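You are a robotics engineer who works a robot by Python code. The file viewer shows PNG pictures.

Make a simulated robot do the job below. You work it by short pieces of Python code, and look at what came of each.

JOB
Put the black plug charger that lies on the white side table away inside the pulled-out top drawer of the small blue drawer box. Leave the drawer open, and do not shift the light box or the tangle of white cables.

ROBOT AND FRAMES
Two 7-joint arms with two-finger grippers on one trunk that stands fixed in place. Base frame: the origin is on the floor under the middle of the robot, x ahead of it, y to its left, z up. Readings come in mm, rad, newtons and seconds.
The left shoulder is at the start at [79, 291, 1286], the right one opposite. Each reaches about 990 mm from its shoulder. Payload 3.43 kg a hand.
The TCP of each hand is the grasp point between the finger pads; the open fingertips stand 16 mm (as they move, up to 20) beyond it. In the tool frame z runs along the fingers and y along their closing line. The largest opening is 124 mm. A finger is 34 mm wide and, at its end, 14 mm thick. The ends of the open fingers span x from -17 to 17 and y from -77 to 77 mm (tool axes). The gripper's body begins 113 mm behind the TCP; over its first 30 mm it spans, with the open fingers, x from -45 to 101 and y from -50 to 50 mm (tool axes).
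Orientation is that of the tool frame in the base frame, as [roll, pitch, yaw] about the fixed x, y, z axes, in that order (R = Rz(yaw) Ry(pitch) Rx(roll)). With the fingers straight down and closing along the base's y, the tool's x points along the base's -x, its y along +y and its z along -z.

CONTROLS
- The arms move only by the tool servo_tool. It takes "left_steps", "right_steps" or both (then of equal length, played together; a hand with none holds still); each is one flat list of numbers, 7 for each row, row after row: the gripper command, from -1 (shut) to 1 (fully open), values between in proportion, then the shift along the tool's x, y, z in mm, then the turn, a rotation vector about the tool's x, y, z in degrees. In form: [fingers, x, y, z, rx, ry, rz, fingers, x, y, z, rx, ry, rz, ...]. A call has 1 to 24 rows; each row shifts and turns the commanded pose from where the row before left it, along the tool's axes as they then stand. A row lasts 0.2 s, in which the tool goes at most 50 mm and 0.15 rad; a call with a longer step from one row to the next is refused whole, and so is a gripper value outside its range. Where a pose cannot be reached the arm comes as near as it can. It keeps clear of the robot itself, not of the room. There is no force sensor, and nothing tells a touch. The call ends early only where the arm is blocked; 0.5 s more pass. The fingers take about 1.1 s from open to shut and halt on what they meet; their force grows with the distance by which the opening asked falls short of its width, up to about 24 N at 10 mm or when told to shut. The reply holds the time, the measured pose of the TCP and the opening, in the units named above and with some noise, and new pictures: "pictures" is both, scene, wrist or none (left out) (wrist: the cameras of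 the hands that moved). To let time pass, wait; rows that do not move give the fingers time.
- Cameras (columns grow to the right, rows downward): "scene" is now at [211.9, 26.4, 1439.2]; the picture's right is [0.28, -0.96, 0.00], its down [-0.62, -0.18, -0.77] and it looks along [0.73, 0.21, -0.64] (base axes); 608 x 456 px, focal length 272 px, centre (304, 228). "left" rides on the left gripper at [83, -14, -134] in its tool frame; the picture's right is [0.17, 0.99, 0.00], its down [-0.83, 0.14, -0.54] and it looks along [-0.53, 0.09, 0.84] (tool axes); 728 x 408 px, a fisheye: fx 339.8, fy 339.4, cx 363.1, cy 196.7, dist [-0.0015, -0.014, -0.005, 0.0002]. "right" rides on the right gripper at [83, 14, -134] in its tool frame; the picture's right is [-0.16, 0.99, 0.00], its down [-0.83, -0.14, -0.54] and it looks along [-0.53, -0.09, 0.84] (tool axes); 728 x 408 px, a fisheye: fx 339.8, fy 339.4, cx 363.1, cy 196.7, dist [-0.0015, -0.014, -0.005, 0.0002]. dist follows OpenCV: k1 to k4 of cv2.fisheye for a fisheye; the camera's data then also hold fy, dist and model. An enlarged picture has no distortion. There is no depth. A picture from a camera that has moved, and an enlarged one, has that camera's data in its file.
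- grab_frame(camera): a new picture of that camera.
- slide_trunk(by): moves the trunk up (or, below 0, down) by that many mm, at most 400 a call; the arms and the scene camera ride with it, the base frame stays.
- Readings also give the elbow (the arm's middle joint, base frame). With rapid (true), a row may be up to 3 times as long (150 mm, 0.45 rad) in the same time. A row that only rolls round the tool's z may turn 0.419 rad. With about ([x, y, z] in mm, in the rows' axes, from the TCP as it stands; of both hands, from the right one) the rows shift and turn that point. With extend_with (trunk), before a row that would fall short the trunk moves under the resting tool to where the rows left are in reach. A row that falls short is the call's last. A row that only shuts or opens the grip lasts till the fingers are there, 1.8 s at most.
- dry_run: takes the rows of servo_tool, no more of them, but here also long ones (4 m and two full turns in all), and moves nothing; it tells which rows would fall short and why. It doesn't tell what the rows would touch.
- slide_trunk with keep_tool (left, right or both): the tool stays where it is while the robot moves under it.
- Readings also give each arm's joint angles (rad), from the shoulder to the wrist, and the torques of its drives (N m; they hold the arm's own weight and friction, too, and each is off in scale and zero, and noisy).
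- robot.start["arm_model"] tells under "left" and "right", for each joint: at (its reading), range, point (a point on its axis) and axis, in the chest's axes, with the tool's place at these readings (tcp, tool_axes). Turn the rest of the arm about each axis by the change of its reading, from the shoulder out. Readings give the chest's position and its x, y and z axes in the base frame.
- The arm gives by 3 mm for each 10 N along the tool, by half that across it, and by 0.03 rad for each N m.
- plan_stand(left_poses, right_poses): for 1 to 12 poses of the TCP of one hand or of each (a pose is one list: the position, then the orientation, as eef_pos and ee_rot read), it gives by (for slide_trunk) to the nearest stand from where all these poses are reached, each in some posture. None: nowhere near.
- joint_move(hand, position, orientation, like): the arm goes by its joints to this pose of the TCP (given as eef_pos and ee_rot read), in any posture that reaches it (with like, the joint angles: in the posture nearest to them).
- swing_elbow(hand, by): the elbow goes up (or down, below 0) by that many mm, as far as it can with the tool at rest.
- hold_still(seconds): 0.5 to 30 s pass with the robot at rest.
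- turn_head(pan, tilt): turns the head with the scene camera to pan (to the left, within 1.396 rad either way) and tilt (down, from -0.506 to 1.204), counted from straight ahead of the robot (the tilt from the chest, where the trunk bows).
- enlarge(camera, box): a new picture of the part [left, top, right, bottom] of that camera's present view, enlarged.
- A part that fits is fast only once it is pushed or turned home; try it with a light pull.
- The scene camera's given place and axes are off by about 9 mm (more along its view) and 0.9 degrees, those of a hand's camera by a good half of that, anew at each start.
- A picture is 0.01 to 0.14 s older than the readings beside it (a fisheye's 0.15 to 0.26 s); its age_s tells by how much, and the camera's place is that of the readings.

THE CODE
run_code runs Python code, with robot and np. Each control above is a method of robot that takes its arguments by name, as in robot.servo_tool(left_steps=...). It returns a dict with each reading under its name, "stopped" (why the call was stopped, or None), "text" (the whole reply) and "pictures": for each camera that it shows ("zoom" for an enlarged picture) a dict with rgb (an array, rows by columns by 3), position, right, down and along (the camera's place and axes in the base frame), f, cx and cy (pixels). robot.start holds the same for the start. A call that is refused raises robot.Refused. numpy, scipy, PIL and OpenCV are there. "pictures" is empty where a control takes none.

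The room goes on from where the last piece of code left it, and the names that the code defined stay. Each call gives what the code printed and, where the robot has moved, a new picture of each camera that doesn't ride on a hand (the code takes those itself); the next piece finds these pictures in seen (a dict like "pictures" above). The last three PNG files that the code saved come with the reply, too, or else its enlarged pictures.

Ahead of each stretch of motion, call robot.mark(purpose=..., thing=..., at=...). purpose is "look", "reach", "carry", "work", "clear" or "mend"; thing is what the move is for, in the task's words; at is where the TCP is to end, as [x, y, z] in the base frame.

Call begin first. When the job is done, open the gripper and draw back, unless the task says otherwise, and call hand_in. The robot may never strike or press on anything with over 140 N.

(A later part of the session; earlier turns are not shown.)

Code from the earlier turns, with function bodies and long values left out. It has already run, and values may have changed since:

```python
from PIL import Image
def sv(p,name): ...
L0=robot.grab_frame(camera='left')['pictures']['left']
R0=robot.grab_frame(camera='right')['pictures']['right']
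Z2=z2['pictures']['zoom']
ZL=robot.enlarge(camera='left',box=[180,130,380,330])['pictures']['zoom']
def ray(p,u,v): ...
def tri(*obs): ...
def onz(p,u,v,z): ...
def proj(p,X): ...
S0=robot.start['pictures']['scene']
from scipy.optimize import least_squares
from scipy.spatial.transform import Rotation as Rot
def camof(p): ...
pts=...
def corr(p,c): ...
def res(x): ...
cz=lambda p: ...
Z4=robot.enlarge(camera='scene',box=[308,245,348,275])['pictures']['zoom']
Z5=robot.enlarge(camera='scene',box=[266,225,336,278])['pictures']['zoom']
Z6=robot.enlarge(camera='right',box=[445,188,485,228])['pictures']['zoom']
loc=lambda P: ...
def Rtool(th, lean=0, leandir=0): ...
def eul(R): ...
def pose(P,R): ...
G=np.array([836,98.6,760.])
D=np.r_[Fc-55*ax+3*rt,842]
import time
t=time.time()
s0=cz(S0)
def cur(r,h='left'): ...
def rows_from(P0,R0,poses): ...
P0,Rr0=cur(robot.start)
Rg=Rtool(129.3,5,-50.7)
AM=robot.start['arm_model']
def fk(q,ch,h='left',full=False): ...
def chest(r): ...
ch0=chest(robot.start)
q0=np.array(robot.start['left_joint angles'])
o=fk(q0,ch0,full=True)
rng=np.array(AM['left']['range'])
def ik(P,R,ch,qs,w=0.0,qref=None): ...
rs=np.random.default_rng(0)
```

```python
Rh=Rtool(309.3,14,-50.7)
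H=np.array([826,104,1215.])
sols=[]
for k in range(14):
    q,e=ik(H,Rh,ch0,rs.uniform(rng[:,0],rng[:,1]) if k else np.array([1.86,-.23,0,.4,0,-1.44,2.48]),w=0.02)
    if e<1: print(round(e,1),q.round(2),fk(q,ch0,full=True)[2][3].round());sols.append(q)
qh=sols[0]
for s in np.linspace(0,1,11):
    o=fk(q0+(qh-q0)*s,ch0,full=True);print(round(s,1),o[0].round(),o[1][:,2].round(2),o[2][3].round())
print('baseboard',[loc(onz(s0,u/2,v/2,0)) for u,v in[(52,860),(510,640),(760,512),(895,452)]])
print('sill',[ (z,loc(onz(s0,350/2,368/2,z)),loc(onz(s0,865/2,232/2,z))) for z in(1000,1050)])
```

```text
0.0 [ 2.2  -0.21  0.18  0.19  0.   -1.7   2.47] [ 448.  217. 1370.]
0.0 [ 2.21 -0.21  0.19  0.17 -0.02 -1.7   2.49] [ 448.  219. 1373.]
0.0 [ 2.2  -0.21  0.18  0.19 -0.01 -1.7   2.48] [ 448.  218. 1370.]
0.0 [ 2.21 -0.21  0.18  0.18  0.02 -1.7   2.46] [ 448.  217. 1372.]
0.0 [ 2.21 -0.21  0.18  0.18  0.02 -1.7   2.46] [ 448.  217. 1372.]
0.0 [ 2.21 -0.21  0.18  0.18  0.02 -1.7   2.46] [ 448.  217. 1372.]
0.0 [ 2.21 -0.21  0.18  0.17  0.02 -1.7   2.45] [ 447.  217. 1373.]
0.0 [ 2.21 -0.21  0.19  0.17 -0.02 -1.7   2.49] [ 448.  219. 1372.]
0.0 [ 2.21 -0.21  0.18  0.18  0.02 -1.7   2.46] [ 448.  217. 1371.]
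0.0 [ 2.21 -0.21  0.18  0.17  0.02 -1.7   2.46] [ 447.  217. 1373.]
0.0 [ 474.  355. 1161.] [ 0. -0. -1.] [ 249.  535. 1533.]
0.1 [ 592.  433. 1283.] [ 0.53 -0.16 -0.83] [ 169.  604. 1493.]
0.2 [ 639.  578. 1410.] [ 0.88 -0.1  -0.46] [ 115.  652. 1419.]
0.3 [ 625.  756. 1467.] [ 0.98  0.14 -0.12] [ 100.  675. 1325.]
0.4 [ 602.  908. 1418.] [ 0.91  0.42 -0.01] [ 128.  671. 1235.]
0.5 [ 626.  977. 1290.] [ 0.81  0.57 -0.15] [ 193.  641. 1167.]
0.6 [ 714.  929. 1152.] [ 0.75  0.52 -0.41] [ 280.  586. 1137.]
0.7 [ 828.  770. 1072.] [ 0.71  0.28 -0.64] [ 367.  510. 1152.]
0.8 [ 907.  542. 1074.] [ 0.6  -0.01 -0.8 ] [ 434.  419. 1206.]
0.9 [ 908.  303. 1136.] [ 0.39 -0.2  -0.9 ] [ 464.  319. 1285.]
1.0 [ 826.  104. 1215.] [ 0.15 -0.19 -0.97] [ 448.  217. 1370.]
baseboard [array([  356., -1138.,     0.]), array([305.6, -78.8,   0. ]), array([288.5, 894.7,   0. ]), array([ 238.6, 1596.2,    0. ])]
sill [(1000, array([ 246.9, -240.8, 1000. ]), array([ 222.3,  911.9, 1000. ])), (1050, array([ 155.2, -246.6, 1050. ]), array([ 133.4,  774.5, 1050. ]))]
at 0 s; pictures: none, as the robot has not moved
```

```python
print('blue thing',tri((s0,46,371),(cz(L0),592,60)),tri((s0,0,333),(cz(L0),688,109)))
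H=np.array([810,110,1205.])
qh,e=ik(H,Rh,ch0,np.array([2.1,-.23,0.15,.4,0,-1.7,2.48]),w=0.05);print(qh,e)
robot.mark(purpose='reach',thing='black plug charger',at=H.tolist())
try:
    r=robot.joint_move(hand='left',position=H.tolist(),orientation=eul(Rh),like=qh.tolist())
    print(r['text'])
except robot.Refused as ex: print('refused',ex)
```

```text
blue thing (array([358.6, 990.6, 440.4]), [3.6, 3.6]) (array([351.2, 749.6, 935.3]), [58.6, 58.6])
[ 1.983 -0.239  0.136  0.623 -0.01  -1.924  2.477] 1.4485911068189669e-05
clock: 13.1
left_eef_pos: [809.1, 111.2, 1203.9]
left_ee_rot: [3.141, -0.241, -0.885]
left_gripper_width: 123.8
left_joint angles: [1.99, -0.237, 0.122, 0.616, 0.03, -1.923, 2.443]
left_joint torques: [36.69, -0.23, -1.69, 8.1, -0.21, 0.25, 0.13]
left_elbow: [455.5, 206.7, 1287.5]
right_eef_pos: [509.2, -62.6, 1161.0]
right_ee_rot: [-3.141, 0.001, -3.141]
right_gripper_width: 124.1
right_joint angles: [2.95, 0.084, -2.183, 1.789, -0.867, 0.756, -3.011]
right_joint torques: [26.99, 3.42, 4.59, -5.11, -0.22, -0.1, -0.11]
right_elbow: [337.2, -297.5, 1570.1]
trunk travel left (down, up): [-442.0, 149.0]
chest position: [61.6, -0.6, 1293.7]
chest axes: [[0.8809, 0.0, -0.4732], [0.0, 1.0, 0.0], [0.4732, 0.0, 0.8809]]
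head pan, tilt: [0.281, 0.7]
at 13 s; pictures: scene
```

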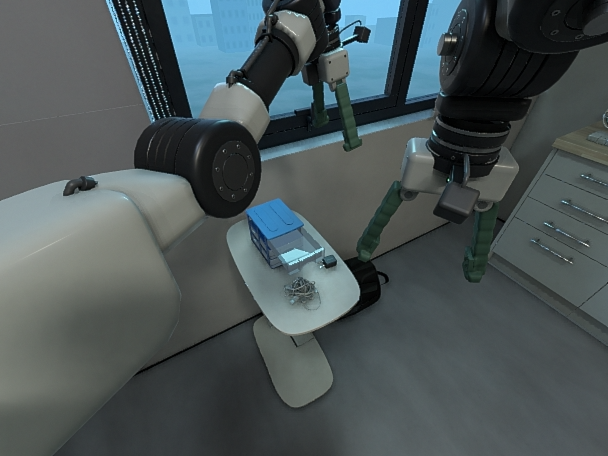

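```python
r1=r
L1=robot.grab_frame(camera='left')['pictures']['left'];sv(L1,'L1.png')
print(proj(L1,[836,98.6,765]),proj(L1,[762,277,879]),proj(L1,[972,317,879]),proj(L1,[655,177,744]))
P1,R1=cur(r1)
for lean in(3,5,7):
    print(lean,robot.dry_run(left_steps=rows_from(P1,R1,[(0,G+[0,0,4],Rtool(309.3,lean,-50.7))]))['text'])
for ps in ([pose(G+[0,0,4],Rtool(309.3,5,-50.7)),pose(G+[10,-10,150],Rtool(309.3,15,-50.7)),pose(D,Rtool(227.5,5,227.5)),pose(D+[0,0,70],Rtool(227.5,5,227.5))],):
    print(robot.plan_stand(left_poses=ps)['text'])
```

```text
[347.01   97.629] [292.474 218.111] [181.37  138.222] [380.08  196.765]
3 left hand would fall short: row 1 (row 1: the arm is stretched; short by 209.0 mm and 0.087 rad; the last pose is in reach with the trunk moved by -200.0 mm; with extend_with the robot looks for a place from which the rows are in reach)
5 left hand would fall short: row 1 (row 1: the arm is stretched; short by 193.0 mm and 0.07 rad; the last pose is in reach with the trunk moved by -200.0 mm; with extend_with the robot looks for a place from which the rows are in reach)
7 left hand would fall short: row 1 (row 1: the arm is stretched; short by 179.0 mm and 0.052 rad; the last pose is in reach with the trunk moved by -200.0 mm; with extend_with the robot looks for a place from which the rows are in reach)
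by: None
at 13 s; pictures: scene, L1.png
```

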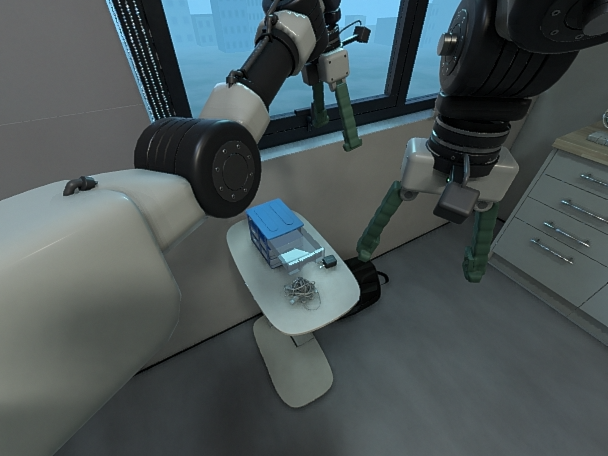

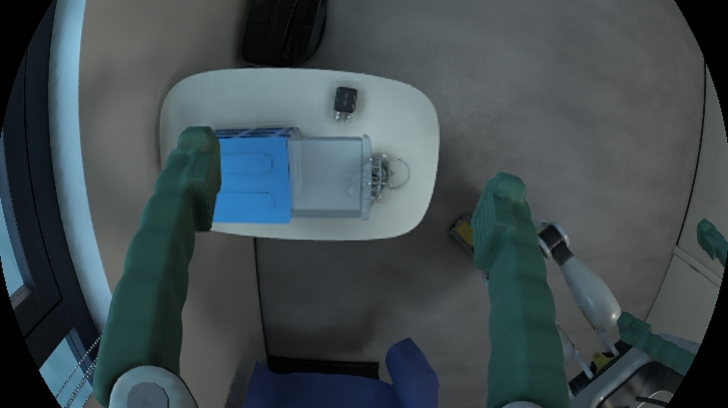

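```python
ZL1=robot.enlarge(camera='left',box=[270,70,430,230])['pictures']['zoom']
robot.mark(purpose='reach',thing='black plug charger',at=[810,110,954])
r2=robot.slide_trunk(by=-250)
print(r2['text'])
L2=robot.grab_frame(camera='left')['pictures']['left'];sv(L2,'L2.png');sv(ZL1,'ZL1.png')
```

```text
clock: 16.8
left_eef_pos: [828.4, 109.3, 869.0]
left_ee_rot: [3.048, -0.166, -0.864]
left_gripper_width: 123.8
left_joint angles: [2.0, -0.251, 0.112, 0.785, -0.002, -2.005, 2.477]
left_joint torques: [35.74, -0.59, -1.71, 7.92, -0.25, 0.28, 0.04]
left_elbow: [496.4, 200.6, 969.6]
right_eef_pos: [507.7, -63.9, 911.6]
right_ee_rot: [3.141, -0.002, 3.139]
right_gripper_width: 124.1
right_joint angles: [2.927, 0.215, -1.758, 1.906, -1.307, 0.583, -2.998]
right_joint torques: [26.27, 0.87, 6.92, -3.78, -0.13, -0.2, -0.16]
right_elbow: [436.9, -340.9, 1266.1]
trunk travel left (down, up): [-192.0, 399.0]
chest position: [111.7, 0.3, 1053.1]
chest axes: [[0.7569, 0.0, -0.6536], [0.0, 1.0, 0.0], [0.6536, 0.0, 0.7569]]
head pan, tilt: [0.281, 0.7]
the left hand was carried 18.0 mm aside
at 17 s; pictures: scene, L2.png, ZL1.png
```

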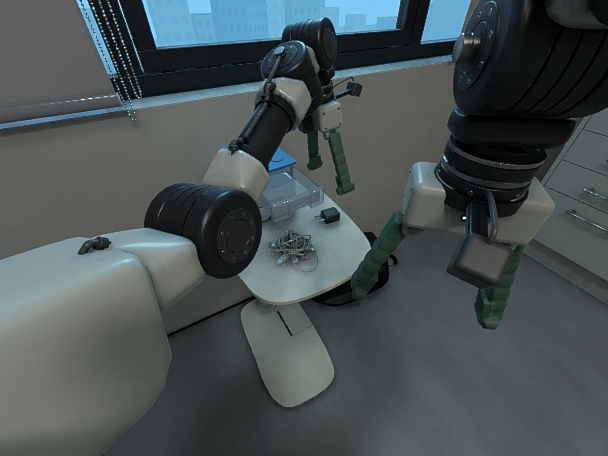

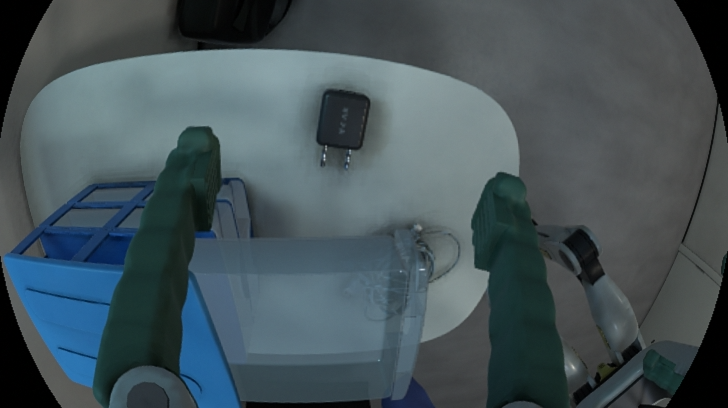

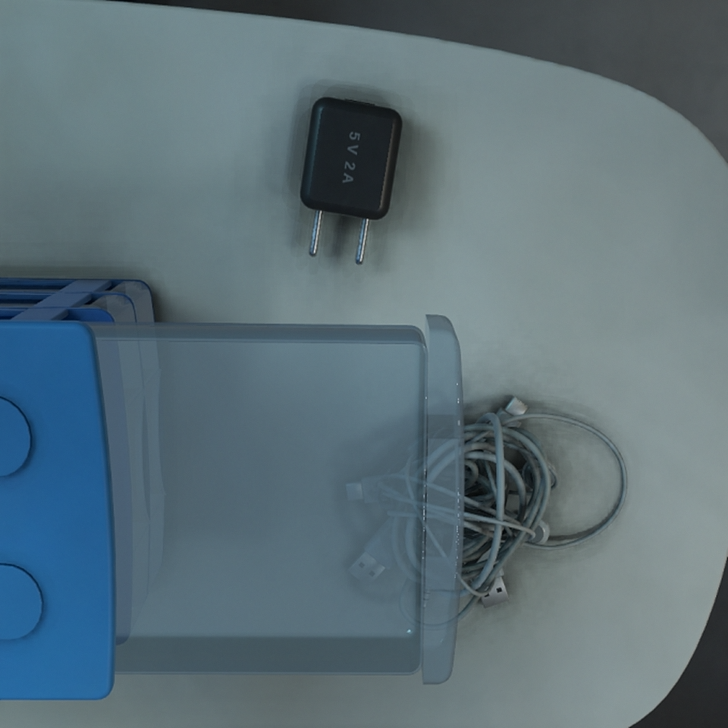

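```python
ZL2=robot.enlarge(camera='left',box=[295,75,395,175])['pictures']['zoom']
ZL2b=robot.enlarge(camera='left',box=[150,160,450,408])['pictures']['zoom']
ZS2=robot.enlarge(camera='scene',box=[250,130,370,250])['pictures']['zoom']
print({k:v for k,v in ZL2b.items() if k!='rgb'})
```

```text
{'position': array([ 889.2,   81.7, 1012.8]), 'right': array([-0.65 , -0.751,  0.119]), 'down': array([-0.658,  0.634,  0.407]), 'along': array([-0.381,  0.186, -0.906]), 'f': 611.9, 'cx': 541.4, 'cy': 133.6, 'age_s': 0.199}
at 17 s; pictures: 139_zoom.png, 140_zoom.png, 141_zoom.png
```

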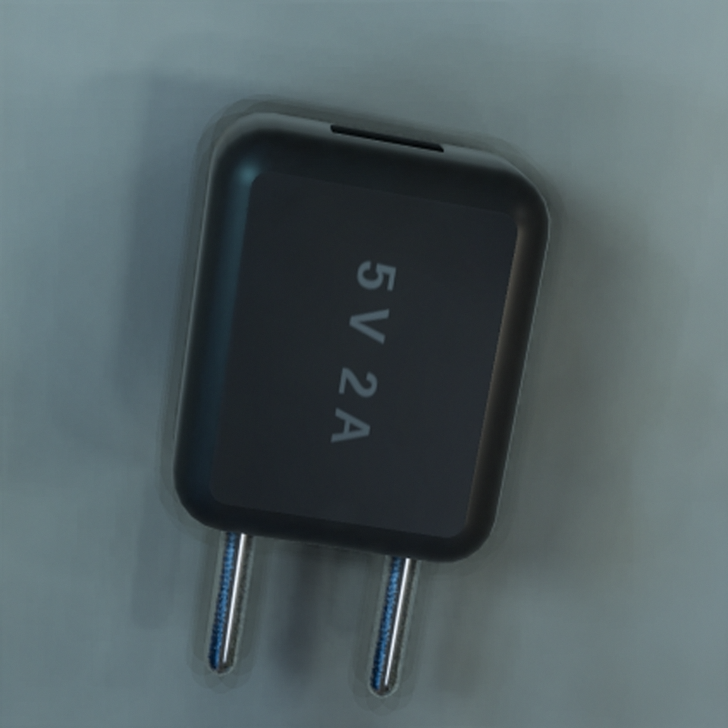

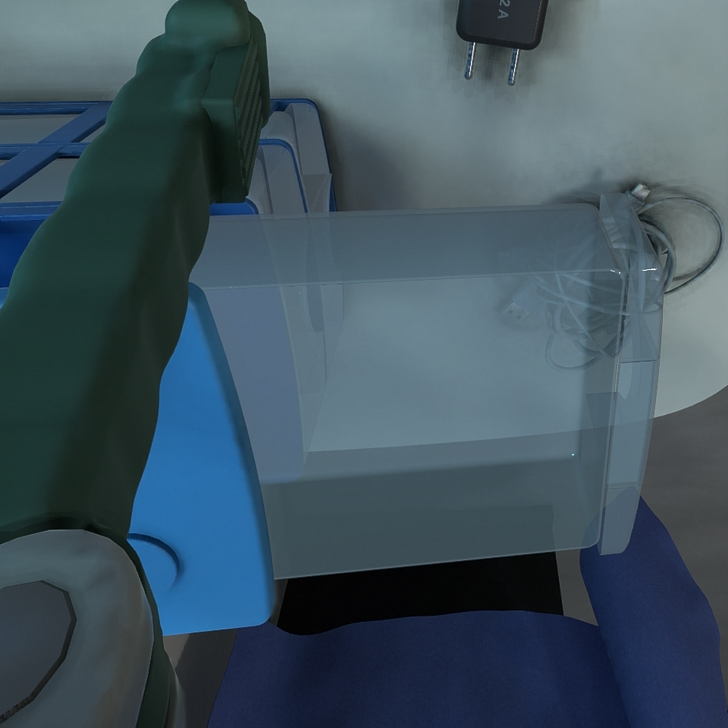

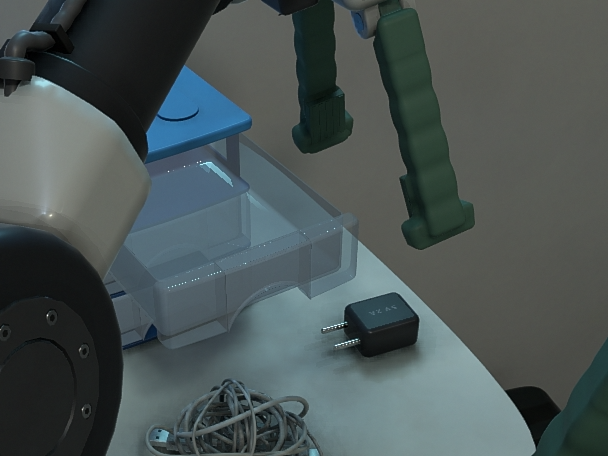

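```python
pts2={k:list(v) for k,v in pts.items()}
pts2['txt']+= [(ZL1,351,157),(ZL2,363,352),(ZS2,383,310)]
pts2['c5']=[(Z4,366,208),(Z6,351,427),(ZL2,376,275),(ZL1,354,136)]
pts2['cA']=[(Z4,301,230),(Z6,404,386),(ZL2,352,426),(ZL1,348,179)]
pts2['pn']=[(Z4,186,342),(ZL2,381,692),(ZL1,359,263),(ZS2,333,349)]
pts2['pf']=[(Z4,148,277),(ZL2,221,669),(ZL1,313,255),(ZS2,322,331)]
pts2['FR']+=[(ZL1,92,322),(ZL2b,199,281),(ZS2,254,121)]
pts2['FL']+=[(ZL1,113,699),(ZL2b,274,623)]
pts2['dLin']=[(ZL1,423,684),(ZL2b,601,555)]
pts2['dLout']=[(ZL1,448,681),(ZL2b,628,548)]
pts2['floorL']=[(ZL1,409,631),(ZL2b,573,455)]
pts2['usbc']=[(ZL1,517,405),(ZL2b,641,191),(Z2,337,337)]
pts2['FRb']=[(ZL1,148,281),(ZL2b,316,100)]
shots=[S0,L0,R0,L1,L2,ZS2];mount=[0,1,2,1,1,0]
def shot(p): return int(np.argmin([np.linalg.norm(np.array(p['position'])-s['position']) for s in shots]))
def corr2(p,cm,cs=np.zeros(6)):
    B=np.c_[p['right'],p['down'],p['along']]
    return corr(p,np.r_[B@cm[:3]+cs[:3],B@cm[3:]+cs[3:]])
names2=list(pts2)
Xi0=np.array([tri(*[(cz(p) if shot(p)<3 else p,u,v) for p,u,v in pts2[n]])[0] for n in names2])
obs=[(i,p,shot(p),u,v,max(1.5,p['f']/1000)*(2.5 if n in('FR','FL','BL','BR','FLb','dFR','FRb') else 1)) for i,n in enumerate(names2) for p,u,v in pts2[n]]
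def res2(x):
    M=x[:18].reshape(3,6);S=x[18:54].reshape(6,6);X=x[54:].reshape(-1,3);r=[]
    for i,(sp,sr) in enumerate([(6,.011),(3.5,.006),(3.5,.006)]): r+=list(M[i,:3]/sp)+list(M[i,3:]/sr)
    for s in S: r+=list(s[:3]/0.7)+list(s[3:]/0.0015)
    for i,p,s,u,v,sg in obs: r+=list((proj(corr2(p,M[mount[s]],S[s]),X[i])-[u,v])/sg)
    g=lambda n:X[names2.index(n)]
    zs=[g(n)[2] for n in('FL','FR','BR','BL')];r+=list((np.array(zs)-np.mean(zs))/1.5)
    r+=[(g('c5')[2]-g('cA')[2])/.3,(g('pn')[2]-g('pf')[2])/.3,(g('bolt')[2]-25)/20]
    return np.array(r)
sol2=least_squares(res2,np.r_[np.zeros(54),Xi0.ravel()],x_scale='jac',loss='soft_l1',max_nfev=40)
M=sol2.x[:18].reshape(3,6);S=sol2.x[18:54].reshape(6,6);X2=dict(zip(names2,sol2.x[54:].reshape(-1,3)))
print(M[:,:3],np.degrees(M[:,3:]),sol2.cost)
cc=lambda p:corr2(p,M[mount[shot(p)]],S[shot(p)])
for n in names2:
    if n[0] in 'hlw': continue
    print(n,X2[n].round(1),loc(X2[n]),[ (proj(cc(p),X2[n])-[u,v]).round().tolist() for p,u,v in pts2[n]])
```

```text
[[ 6.612 -2.456  2.871]
 [ 4.262 -0.707 12.816]
 [ 2.787 -2.84  -7.258]] [[-1.209  0.652  0.598]
 [ 0.626 -0.171 -0.339]
 [ 0.127  0.225 -0.116]] 21.693656050470718
FL [758.5 280.1 873.4] [ -1.  -68.5 873.4] [[-1.0, -1.0], [-1.0, 0.0], [7.0, 1.0], [-0.0, -0.0], [2.0, -3.0]]
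FR [856.  192.4 871.7] [  0.2  62.6 871.7] [[3.0, -0.0], [-2.0, -3.0], [-0.0, -1.0], [-2.0, 4.0], [1.0, 1.0]]
BR [970.5 319.1 873. ] [171.   61.5 873. ] [[0.0, -1.0], [1.0, -0.0], [-1.0, -0.0]]
BL [873.5 404.9 873.2] [168.8 -68.  873.2] [[-0.0, 1.0], [1.0, 1.0], [-1.0, -0.0]]
FLb [764.2 279.8 733.7] [  2.7 -64.1 733.7] [[3.0, 1.0], [1.0, -0.0], [2.0, 0.0]]
usb [651.6 177.9 737.2] [-148.5  -78.4  737.2] [[-0.0, 1.0], [-0.0, 1.0], [-0.0, -0.0]]
jack [672.1 204.4 735.8] [-115.1  -81.2  735.8] [[1.0, -1.0], [0.0, -1.0], [-0.0, -0.0]]
txt [836.7  99.7 754.8] [-81.2 111.  754.8] [[1.0, -0.0], [0.0, 0.0], [-0.0, -0.0], [0.0, 0.0], [-0.0, 1.0]]
dFR [786.9 112.6 855.3] [-105.3   65.5  855.3] [[-0.0, 1.0], [-0.0, 1.0]]
book [843.7 230.4  31.2] [20.  27.9 31.2] [[-1.0, 1.0], [-0.0, 1.0]]
bolt [920.2 398.   30.3] [195.2 -28.8  30.3] [[1.0, -1.0], [0.0, -0.0]]
c5 [841.8  93.3 755. ] [-82.4 119.1 755. ] [[-1.0, 0.0], [0.0, -0.0], [-0.0, 0.0], [0.0, -1.0]]
cA [831.6 105.8 755. ] [-80.1 103.1 755. ] [[-0.0, 0.0], [-1.0, 0.0], [-0.0, 1.0], [-0.0, -1.0]]
pn [803.5 125.6 743.5] [-84.5  69.  743.5] [[-2.0, -1.0], [1.0, -0.0], [-0.0, 1.0], [1.0, -1.0]]
pf [818.5 137.4 743.5] [-65.7  72.1 743.5] [[-2.0, 3.0], [0.0, -1.0], [-1.0, 0.0], [-1.0, 0.0]]
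dLin [687.4 197.8 865.2] [-109.6  -65.4  865.2] [[-0.0, 0.0], [0.0, -0.0]]
dLout [681.8 190.1 864.4] [-119.1  -64.3  864.4] [[1.0, -0.0], [-1.0, 0.0]]
floorL [695.6 196.3 829.9] [-105.2  -58.3  829.9] [[-0.0, 0.0], [1.0, -0.0]]
usbc [713.6 115.9 734.6] [-152.4    9.2  734.6] [[-1.0, 2.0], [1.0, -1.0], [1.0, -0.0]]
FRb [855.  196.3 733.6] [  2.5  59.2 733.6] [[0.0, 0.0], [-0.0, -0.0]]
at 17 s; pictures: none, as the robot has not moved
```

```python
from PIL import ImageDraw
def overlay(p,segs,name,scale=2,crop=None):
    im=Image.fromarray(np.asarray(p['rgb']).astype(np.uint8));im=im.resize((im.width*scale,im.height*scale),Image.LANCZOS);d=ImageDraw.Draw(im)
    for col,Ps in segs:
        uv=[]
        for a,b in zip(Ps[:-1],Ps[1:]):
            for s in np.linspace(0,1,6): uv.append(tuple(proj(p,np.array(a)*(1-s)+np.array(b)*s)*scale))
        d.line(uv,fill=col,width=1)
    if crop: im=im.crop([c*scale for c in crop])
    im.save(name)
P2,R2=cur(r2)
def fingsegs(P,R,w,z=16):
    return [('red',[P+R@np.array([x,s*y,z]) for x,y in[(-17,w/2),(17,w/2),(17,w/2+15),(-17,w/2+15),(-17,w/2)]]) for s in(-1,1)]
overlay(cc(L2),fingsegs(P2,R2,124),'o1.png',3,[150,90,560,290])
overlay(cc(ZS2),fingsegs(P2,R2,124),'o2.png',2,[250,50,520,400])
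P_,R_=cur(robot.start,'right')
overlay(cc(R0),fingsegs(P_,R_,124),'o3.png',3,[150,90,560,290])
```

```text
at 17 s; pictures: o1.png, o2.png, o3.png
```

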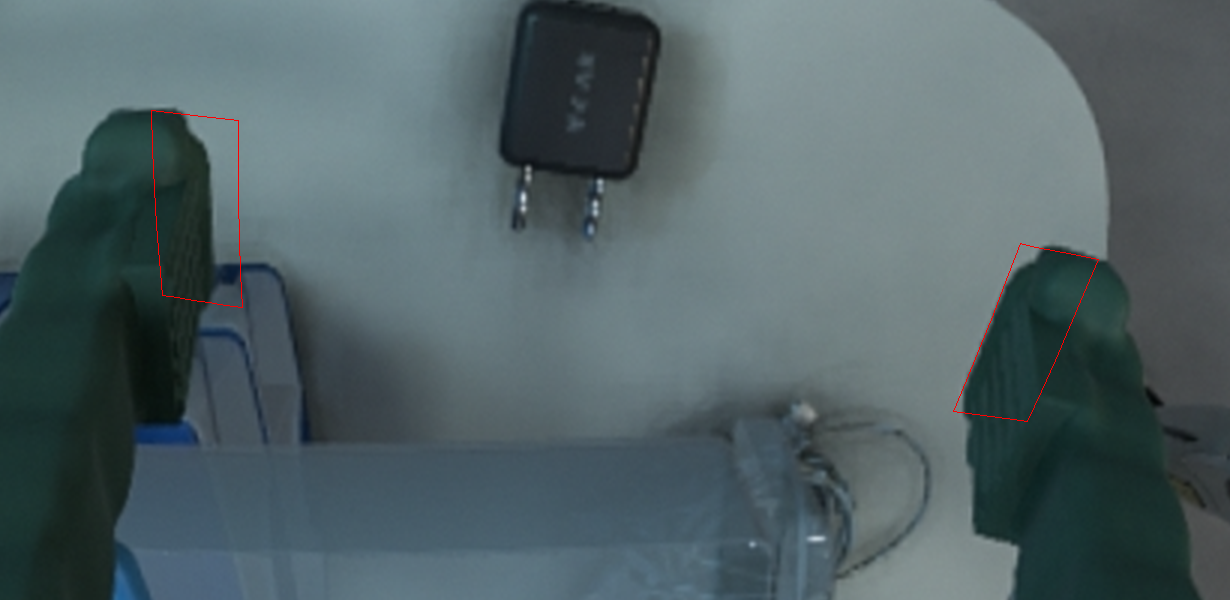

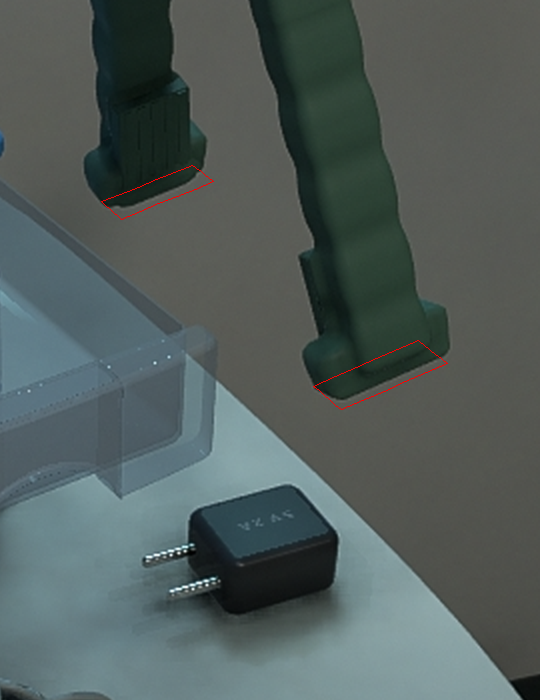

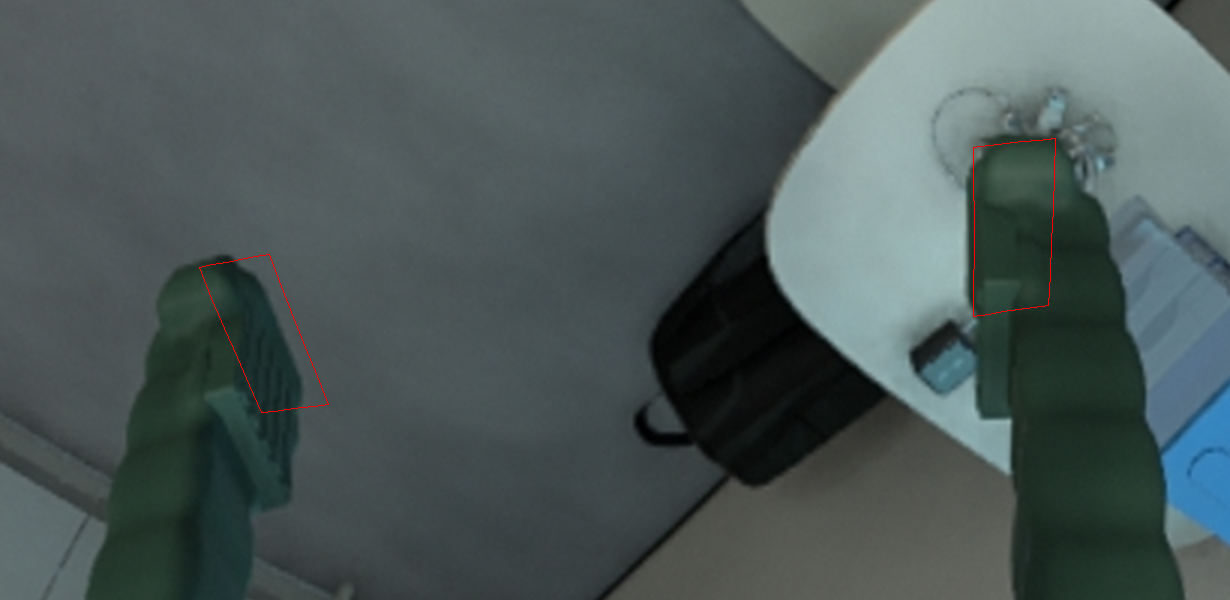

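```python
Fc=(X2['FL'][:2]+X2['FR'][:2])/2
ax=(X2['BL']+X2['BR']-X2['FL']-X2['FR'])[:2];ax/=np.linalg.norm(ax);rt=np.array([ax[1],-ax[0]])
W=lambda a,r,z:np.r_[Fc+a*ax+r*rt,z]
print(Fc,ax,np.degrees(np.arctan2(ax[1],ax[0])))
def cross(*ob):
    A=[];b=[]
    for p,u,v in ob:
        o,d=ray(cc(p),u,v);o2=np.array([(o[:2]-Fc)@rt,o[2]]);d2=np.array([d[:2]@rt,d[2]]);d2/=np.linalg.norm(d2);n=np.array([-d2[1],d2[0]])
        A.append(n);b.append(n@o2)
    x=np.linalg.lstsq(np.array(A),np.array(b),rcond=None)[0];return x.round(1),(np.array(A)@x-b).round(1)
print('R rim',cross((ZL1,300,343),(ZL2b,450,279),(Z5,420,122),(ZS2,295,174)))
print('R bot',cross((ZL1,300,324),(ZL2b,450,208)))
print('L rim',cross((ZL1,300,673),(ZL2b,450,561),(Z5,95,215),(ZL,350,270)))
print('L bot',cross((ZL1,300,637),(ZL2b,450,441)),cross((ZL1,300,637),(ZL2b,450,466)),cross((ZL1,300,637),(Z5,150,350)))
for n,p,uv,z in [('front wall',ZL1,(424,500),858),('front out',ZL1,(464,500),858),('box front mid',ZL1,(112,510),873),('panel R',ZL1,(437,315),860),('panel R',ZL1,(437,315),825)]:
    print(n,loc(onz(cc(p),*uv,z)))
oc=[onz(cc(ZL2),u,v,751) for u,v in[(208,200),(178,470),(547,240),(500,510),(385,152),(320,546)]]
print([loc(o) for o in oc])
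cen=(oc[0]+oc[1]+oc[2]+oc[3])/4;dl=(oc[0]+oc[2]-oc[1]-oc[3])[:2];dl/=np.linalg.norm(dl)
print(cen,np.degrees(np.arctan2(dl[1],dl[0])),'width',np.linalg.norm(oc[0]-oc[2]),'len',np.linalg.norm(oc[4]-oc[5]),(oc[4]+oc[5])/2)
print(loc(X2['txt']),loc(X2['pn']),loc(X2['pf']),loc(P2))
print('panel',[ (t[0],loc(t[0]),t[1]) for t in [tri((cc(ZS2),352,214),(cc(Z5),503,195),(cc(ZL2b),640,270)),tri((cc(ZS2),165,283),(cc(Z5),209,350),(cc(ZL2b),628,548)),tri((cc(ZS2),170,348),(cc(Z5),208,432))]])
```

```text
[807.206 236.238] [0.674 0.739] 47.61303222596361
R rim (array([ 58.5, 864.6]), array([ 0.2, -0.1, -0.1,  0. ]))
R bot (array([ 59.2, 827.9]), array([0., 0.]))
L rim (array([-65. , 856.1]), array([-2.5,  3.8, -7.5,  8.8]))
L bot (array([-65.6, 810.4]), array([0., 0.])) (array([-59.2, 827.5]), array([0., 0.])) (array([-59.5, 826.5]), array([ 0., -0.]))
front wall [-108.3    3.4  858. ]
front out [-122.2    3.6  858. ]
box front mid [ -3.3   2.8 873. ]
panel R [-111.2   67.6  860. ]
panel R [-112.9   62.8  825. ]
[array([-64.9, 128.8, 751. ]), array([-61.1, 100.3, 751. ]), array([-100.8,  125.3,  751. ]), array([-96.7,  95.8, 751. ]), array([-83.4, 134. , 751. ]), array([-76.6,  91.7, 751. ])]
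[835.825 100.625 751.   ] -50.131728364244495 width 36.109278585981244 len 42.83853405521718 [836.65 101.05 751.  ]
[-81.  113.9 754.8] [-84.2  71.9 743.5] [-65.4  75.  743.5] [-79.5 101.2 869. ]
panel [(array([776.8, 112.9, 866.2]), array([-111.6,   60.7,  866.2]), [0.4, 0.7, 0.7]), (array([684.3, 189.1, 867.1]), array([-117.7,  -59. ,  867.1]), [1.9, 0.8, 1.2]), (array([682.2, 189.9, 827.1]), array([-118.5,  -61.1,  827.1]), [0.2, 0.2])]
at 17 s; pictures: none, as the robot has not moved
```

```python
ch2=chest(r2);q2=np.array(r2['left_joint angles'])
print(fk(q2,ch2)[0],P2)
G=np.array([835.3,99.7,756.]);thg=309.7;Rg=Rtool(thg)
thp=227.6
Dp=W(-64,0,854);Rp=Rtool(thp)
print(Dp)
def chs(by):
    s=-by/250.;ang=np.arcsin(.4732)+(np.arcsin(.6536)-np.arcsin(.4732))*s
    return np.array([61.6+50*s,0,1293.7-240.6*s]),Rot.from_euler('y',ang).as_matrix()
for by in(-250,-200,-150,-100):
    q=q2.copy();print('by',by)
    for n,P,R in[('G',G,Rg),('lift0',W(-80,116,915),Rg),('lift12',W(-80,116,915),Rtool(thg,12,-30)),('over',W(-64,0,915),Rp),('over10',W(-64,0,915),Rtool(thp,10,0)),('D',Dp,Rp)]:
        q,e=ik(P,R,chs(by),q,w=0.3)
        print('  ',n,round(e,1),q.round(2),fk(q,chs(by),full=True)[2][3].round())
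```

```text
[827.177 110.099 867.684] [828.4 109.3 869. ]
[764.061 188.967 854.   ]
by -250
   G 0.0 [ 2.   -0.25 -0.07  0.46  0.   -1.76  2.53] [493. 192. 966.]
   lift0 3.6 [ 2.36 -0.26  0.02  0.17  0.   -1.82  2.53] [ 495.  192. 1102.]
   lift12 0.0 [ 2.02 -0.26 -0.    0.87 -0.02 -1.99  2.53] [494. 192. 975.]
   over 38.5 [ 2.39 -0.07  0.39  0.04 -1.14 -2.    2.06] [ 506.  277. 1111.]
   over10 48.9 [ 2.4  -0.07  0.41  0.04 -1.46 -2.    2.34] [ 506.  278. 1113.]
   D 28.8 [ 2.3  -0.06  0.42  0.04 -1.4  -2.    2.29] [ 511.  281. 1075.]
by -200
   G 4.3 [ 2.03 -0.26 -0.05  0.17  0.   -1.53  2.52] [ 488.  192. 1043.]
   lift0 5.8 [ 2.25 -0.26  0.    0.17  0.   -1.74  2.52] [ 489.  192. 1126.]
   lift12 0.0 [ 1.92 -0.25 -0.02  0.85 -0.02 -1.91  2.52] [ 481.  194. 1001.]
   over 22.2 [ 2.27 -0.06  0.42  0.04 -1.36 -2.    2.25] [ 501.  282. 1132.]
   over10 45.2 [ 2.3  -0.06  0.24  0.04 -1.46 -1.83  2.34] [ 499.  277. 1145.]
   D 15.5 [ 2.2  -0.05  0.31  0.04 -1.46 -1.89  2.33] [ 503.  282. 1104.]
by -150
   G 17.0 [ 1.92 -0.25 -0.07  0.17  0.   -1.44  2.52] [ 475.  194. 1068.]
   lift0 10.5 [ 2.14 -0.26 -0.01  0.17  0.   -1.67  2.52] [ 481.  193. 1149.]
   lift12 0.0 [ 1.83 -0.24 -0.02  0.8  -0.02 -1.81  2.51] [ 467.  197. 1033.]
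   over 8.0 [ 2.17 -0.05  0.32  0.04 -1.46 -1.9   2.33] [ 493.  283. 1159.]
   over10 40.7 [ 2.23 -0.04 -0.14  0.04 -1.46 -1.45  2.34] [ 491.  269. 1181.]
   D 7.5 [ 2.13 -0.03 -0.07  0.04 -1.46 -1.5   2.32] [ 494.  275. 1143.]
by -100
   G 32.2 [ 1.81 -0.24 -0.08  0.17  0.   -1.35  2.52] [ 461.  197. 1093.]
   lift0 17.7 [ 2.03 -0.25 -0.03  0.17  0.   -1.59  2.52] [ 472.  194. 1173.]
   lift12 0.0 [ 1.76 -0.24 -0.03  0.7  -0.02 -1.69  2.5 ] [ 456.  200. 1073.]
   over 1.9 [ 1.97 -0.09  0.41  0.25 -1.46 -2.    2.28] [ 482.  270. 1144.]
   over10 28.3 [ 1.83 -0.15  0.4   0.55 -1.46 -2.    2.22] [ 471.  247. 1095.]
   D 0.0 [ 1.79 -0.11  0.34  0.47 -1.34 -1.93  2.13] [ 467.  259. 1078.]
at 17 s; pictures: none, as the robot has not moved
```

```python
for by in(-250,-200,-150,-100):
    print('by',by)
    for n,P,R in[('over',W(-64,0,915),Rp),('over10',W(-64,0,915),Rtool(thp,10,0)),('D',Dp,Rp),('D10',Dp,Rtool(thp,10,47.6))]:
        for q3 in(0,0.8,-0.8):
            q,e=ik(P,R,chs(by),np.array([1.9,0,q3,.9,0,-1.8,1.1]),w=0.3)
            print('  ',n,round(e,1),q.round(2),fk(q,chs(by),full=True)[2][3].round())
```

```text
by -250
   over 38.5 [ 2.4  -0.25 -0.36  0.04  1.14 -2.   -0.08] [ 491.  186. 1111.]
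   over 38.5 [ 2.39 -0.07  0.39  0.04 -1.14 -2.    2.06] [ 506.  277. 1111.]
   over 38.5 [ 2.4  -0.25 -0.36  0.04  1.14 -2.   -0.08] [ 491.  186. 1111.]
   over10 88.8 [ 2.   -0.15 -0.07  0.89 -0.   -2.    1.  ] [500. 231. 963.]
   over10 88.8 [ 2.   -0.15 -0.07  0.89 -0.   -2.    1.  ] [500. 231. 963.]
   over10 88.8 [ 2.   -0.15 -0.07  0.89 -0.   -2.    1.  ] [500. 231. 963.]
   D 28.9 [ 2.3  -0.26 -0.41  0.04  1.4  -2.   -0.31] [ 495.  180. 1075.]
   D 28.8 [ 2.3  -0.06  0.42  0.04 -1.4  -2.    2.29] [ 511.  281. 1075.]
   D 28.9 [ 2.3  -0.26 -0.41  0.04  1.4  -2.   -0.31] [ 495.  180. 1075.]
   D10 74.4 [ 1.88 -0.13 -0.22  0.94 -0.   -2.    1.04] [490. 235. 920.]
   D10 74.4 [ 1.88 -0.13 -0.22  0.94 -0.   -2.    1.04] [489. 235. 920.]
   D10 74.4 [ 1.88 -0.13 -0.22  0.94 -0.   -2.    1.04] [489. 235. 920.]
by -200
   over 22.2 [ 2.28 -0.25 -0.41  0.04  1.36 -2.   -0.27] [ 485.  182. 1132.]
   over 22.2 [ 2.27 -0.06  0.42  0.04 -1.36 -2.    2.25] [ 501.  282. 1132.]
   over 22.2 [ 2.28 -0.25 -0.41  0.04  1.36 -2.   -0.27] [ 485.  182. 1132.]
   over10 64.8 [ 1.73 -0.13 -0.1   1.17 -0.   -2.    1.  ] [466. 238. 933.]
   over10 64.8 [ 1.73 -0.13 -0.1   1.17 -0.   -2.    1.  ] [466. 238. 933.]
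   over10 64.8 [ 1.73 -0.13 -0.1   1.17 -0.   -2.    1.  ] [466. 238. 933.]
   D 50.4 [ 1.84 -0.14 -0.06  0.81 -0.   -2.    0.99] [480. 234. 970.]
   D 50.4 [ 1.84 -0.14 -0.06  0.81 -0.   -2.    0.99] [480. 234. 970.]
   D 50.4 [ 1.84 -0.14 -0.06  0.81 -0.   -2.    0.99] [480. 234. 970.]
   D10 47.3 [ 1.69 -0.1  -0.24  1.11 -0.   -2.    1.05] [459. 245. 915.]
   D10 47.3 [ 1.69 -0.1  -0.24  1.11 -0.   -2.    1.05] [459. 245. 915.]
   D10 47.3 [ 1.69 -0.1  -0.24  1.11 -0.   -2.    1.05] [459. 245. 915.]
by -150
   over 8.1 [ 2.17 -0.26 -0.33  0.04  1.46 -1.9  -0.36] [ 478.  182. 1159.]
   over 8.0 [ 2.17 -0.05  0.32  0.04 -1.46 -1.9   2.33] [ 493.  283. 1159.]
   over 8.1 [ 2.17 -0.26 -0.33  0.04  1.46 -1.9  -0.36] [ 478.  182. 1159.]
   over10 36.7 [ 1.6  -0.12 -0.12  1.24 -0.   -2.    1.  ] [441. 241. 949.]
   over10 36.7 [ 1.6  -0.12 -0.12  1.24 -0.   -2.    1.  ] [441. 241. 949.]
   over10 36.7 [ 1.6  -0.12 -0.12  1.24 -0.   -2.    1.  ] [441. 241. 949.]
   D 23.3 [ 1.65 -0.13 -0.08  0.97 -0.   -2.    0.99] [451. 238. 968.]
   D 23.3 [ 1.65 -0.13 -0.08  0.97 -0.   -2.    0.99] [451. 238. 968.]
   D 23.3 [ 1.65 -0.13 -0.08  0.97 -0.   -2.    0.99] [451. 238. 968.]
   D10 16.8 [ 1.56 -0.09 -0.25  1.17 -0.   -2.    1.06] [435. 250. 936.]
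   D10 16.8 [ 1.56 -0.09 -0.25  1.17 -0.   -2.    1.06] [435. 250. 936.]
   D10 16.8 [ 1.56 -0.09 -0.25  1.17 -0.   -2.    1.06] [435. 250. 936.]
by -100
   over 19.8 [ 1.66 -0.13 -0.07  0.92 -0.   -2.    0.98] [ 449.  237. 1033.]
   over 19.8 [ 1.66 -0.13 -0.07  0.92 -0.   -2.    0.98] [ 449.  237. 1033.]
   over 19.8 [ 1.66 -0.13 -0.07  0.92 -0.   -2.    0.98] [ 449.  237. 1033.]
   over10 6.3 [ 1.49 -0.11 -0.12  1.27 -0.   -2.    1.  ] [419. 244. 977.]
   over10 6.3 [ 1.49 -0.11 -0.12  1.27 -0.   -2.    1.  ] [419. 244. 977.]
   over10 6.3 [ 1.49 -0.11 -0.12  1.27 -0.   -2.    1.  ] [419. 244. 977.]
   D 0.0 [ 1.53 -0.13 -0.06  1.01 -0.07 -1.97  1.03] [428. 239. 992.]
   D 0.0 [ 1.54 -0.15  0.02  0.99 -0.27 -1.97  1.19] [429. 236. 994.]
   D 0.0 [ 1.54 -0.11 -0.14  1.    0.13 -1.97  0.88] [429. 243. 992.]
   D10 0.0 [ 1.47 -0.09 -0.23  1.14 -0.07 -1.94  1.12] [415. 250. 969.]
   D10 0.0 [ 1.47 -0.11 -0.15  1.13 -0.28 -1.95  1.27] [415. 244. 971.]
   D10 0.0 [ 1.48 -0.07 -0.32  1.14  0.14 -1.94  0.97] [416. 255. 971.]
at 17 s; pictures: none, as the robot has not moved
```

```python
from scipy.spatial.transform import Slerp
from scipy.interpolate import PchipInterpolator
def path(P0,R0,g0,wps,n,ease=True):
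    # wps: list of (fraction, P, R, g)
    ts=[0]+[w[0] for w in wps]
    Pi=PchipInterpolator(ts,np.array([P0]+[w[1] for w in wps]))
    sl=Slerp(ts,Rot.from_matrix(np.array([R0]+[w[2] for w in wps])))
    out=[]
    for k in range(1,n+1):
        s=k/n
        if ease: s=0.5*s+0.5*(3*s*s-2*s**3)
        s=min(s,1.0)
        out.append((float(np.interp(s,ts,[g0]+[w[3] for w in wps])),Pi(s),sl(s).as_matrix()))
    return out
def simq(ps,ch,q):
    for g,P,R in ps:
        q,e=ik(P,R,ch,q,w=0.3);print(loc(P),round(e,1),q.round(2),fk(q,ch,full=True)[2][3].round())
    return q
gw=lambda w:w/62.-1
ps=path(P2,R2,1,[(0.5,G+[-1,1,68],Rtool(thg,3,-50),gw(80)),(1,G+[0,0,32],Rg,gw(70))],6)
simq(ps,ch2,q2)
print(robot.dry_run(left_steps=rows_from(P2,R2,ps+[(gw(70),G,Rg)]))['text'])
for by in(-75,-50,-25,0):
    print('by',by)
    for n,P,R in[('lift12',W(-80,116,915),Rtool(thg,12,-30)),('mid',W(-72,58,918),Rtool(268,5,-30)),('over',W(-64,0,912),Rp),('D',Dp,Rp),('ret',W(-100,-20,960),Rp)]:
        q,e=ik(P,R,chs(by),np.array([1.6,-.1,0,.9,0,-1.8,1.8]),w=0.3)
        print('  ',n,round(e,1),q.round(2),fk(q,chs(by),full=True)[2][3].round())
```

```text
[-80.3 104.6 857.3] 0.0 [ 2.   -0.25  0.08  0.74 -0.01 -1.97  2.49] [495. 198. 968.]
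[-81.3 108.8 841.2] 0.0 [ 2.01 -0.25  0.03  0.69 -0.01 -1.94  2.51] [494. 196. 969.]
[-81.8 111.4 824. ] 0.0 [ 2.01 -0.25 -0.03  0.64 -0.01 -1.9   2.53] [494. 194. 970.]
[-81.9 112.2 808.3] 0.0 [ 2.01 -0.25 -0.05  0.58 -0.01 -1.87  2.53] [494. 193. 972.]
[-81.9 112.7 795.9] 0.0 [ 2.02 -0.25 -0.06  0.53 -0.01 -1.84  2.54] [495. 193. 976.]
[-81.9 112.8 788. ] 0.0 [ 2.03 -0.26 -0.06  0.48 -0.01 -1.81  2.54] [495. 192. 979.]
every row is in reach
by -75
   lift12 0.0 [ 1.75 -0.26 -0.05  0.61  0.27 -1.61  2.25] [ 451.  191. 1103.]
   mid 0.0 [ 1.66 -0.19 -0.05  0.82 -0.04 -1.85  1.76] [ 445.  218. 1068.]
   over 4.0 [ 1.57 -0.13 -0.08  0.98 -0.   -2.    0.98] [ 434.  239. 1037.]
   D 0.0 [ 1.52 -0.14  0.06  0.92 -0.39 -1.91  1.29] [ 425.  239. 1020.]
   ret 56.9 [ 1.64 -0.16 -0.08  0.91 -0.   -2.    1.01] [ 444.  227. 1062.]
by -50
   lift12 0.0 [ 1.74 -0.26 -0.03  0.52  0.24 -1.53  2.26] [ 447.  192. 1132.]
   mid 0.0 [ 1.63 -0.18 -0.05  0.76 -0.04 -1.78  1.76] [ 440.  220. 1091.]
   over 0.0 [ 1.55 -0.15  0.07  0.92 -0.38 -1.96  1.28] [ 429.  236. 1061.]
   D 0.0 [ 1.5  -0.13  0.03  0.84 -0.4  -1.83  1.3 ] [ 421.  244. 1044.]
   ret 42.5 [ 1.55 -0.15 -0.09  1.   -0.   -2.    1.01] [ 428.  230. 1061.]
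by -25
   lift12 0.0 [ 1.75 -0.25  0.01  0.38  0.18 -1.42  2.31] [ 447.  195. 1168.]
   mid 0.0 [ 1.61 -0.18 -0.05  0.68 -0.04 -1.71  1.76] [ 436.  221. 1116.]
   over 0.0 [ 1.52 -0.14  0.06  0.86 -0.39 -1.89  1.29] [ 424.  241. 1083.]
   D 0.0 [ 1.49 -0.11  0.01  0.76 -0.39 -1.75  1.31] [ 418.  249. 1071.]
   ret 27.0 [ 1.48 -0.15 -0.1   1.05 -0.   -2.    1.01] [ 414.  232. 1068.]
by 0
   lift12 2.6 [ 1.8  -0.23  0.01  0.17  0.   -1.28  2.47] [ 449.  205. 1217.]
   mid 0.0 [ 1.61 -0.18 -0.05  0.58 -0.04 -1.62  1.75] [ 433.  222. 1146.]
   over 0.0 [ 1.5  -0.12  0.03  0.78 -0.39 -1.81  1.3 ] [ 420.  245. 1109.]
   D 0.0 [ 1.49 -0.1  -0.03  0.66 -0.37 -1.66  1.3 ] [ 417.  252. 1102.]
   ret 10.8 [ 1.41 -0.14 -0.11  1.08 -0.   -2.    1.01] [ 401.  234. 1079.]
at 17 s; pictures: scene
```

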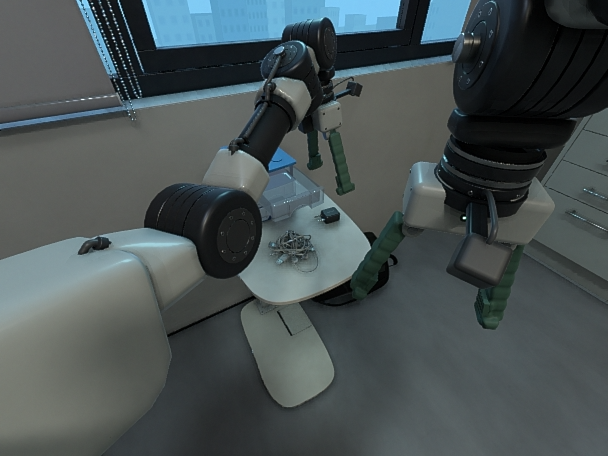

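```python
chk=robot.grab_frame(camera='left')['pictures']['left']
print('camera now',chk['position'],'before',L2['position'])
assert np.linalg.norm(chk['position']-L2['position'])<3
robot.mark(purpose='reach',thing='black plug charger',at=G.tolist())
r3=robot.servo_tool(left_steps=rows_from(P2,R2,ps),pictures='wrist')
print(r3['text'])
P3,R3=cur(r3);print(loc(P3))
L3=robot.grab_frame(camera='left')['pictures']['left']
ZS3=robot.enlarge(camera='scene',box=[280,160,370,250])['pictures']['zoom']
cl=lambda p:corr2(p,M[1]);cs_=lambda p:corr2(p,M[0],S[5])
def chsegs(c,th,z0,z1):
    t=np.radians(th);u=np.array([np.cos(t),np.sin(t),0]);v=np.array([-u[1],u[0],0])
    return [('yellow',[np.r_[c[:2],z]+a*21.4*u+b*18*v for a,b in[(1,1),(1,-1),(-1,-1),(-1,1),(1,1)]]) for z in(z0,z1)]
w3=r3['left_gripper_width']
sg=chsegs(np.array([836.3,100.8]),thg,732,755)+fingsegs(P3,R3,w3,19)
overlay(cl(L3),sg,'o1.png',2);overlay(cs_(ZS3),sg,'o2.png',2)
```

```text
camera now [ 889.2   81.7 1012.8] before [ 889.2   81.7 1012.8]
clock: 18.7
left_eef_pos: [835.5, 101.3, 787.6]
left_ee_rot: [3.137, 0.002, -0.881]
left_gripper_width: 69.4
left_joint angles: [2.019, -0.255, -0.07, 0.51, 0.012, -1.827, 2.513]
left_joint torques: [36.42, -1.5, -0.75, 8.64, -0.06, 0.02, 0.16]
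left_elbow: [496.6, 193.7, 974.3]
right_eef_pos: [510.3, -62.9, 910.1]
right_ee_rot: [3.138, 0.004, 3.139]
right_gripper_width: 124.1
right_joint angles: [2.929, 0.216, -1.758, 1.913, -1.306, 0.574, -2.991]
right_joint torques: [26.81, 2.12, 7.02, -3.67, -0.23, -0.15, -0.11]
right_elbow: [438.0, -343.7, 1266.2]
left joints allow a turn about the tool's z of: [5.934, 0.0]
trunk travel left (down, up): [-192.0, 399.0]
chest position: [114.3, -0.8, 1053.3]
chest axes: [[0.7564, 0.0, -0.6541], [0.0, 1.0, 0.0], [0.6541, 0.0, 0.7564]]
head pan, tilt: [0.281, 0.7]
[-80.6 111.9 787.6]
at 19 s; pictures: scene, o1.png, o2.png
```

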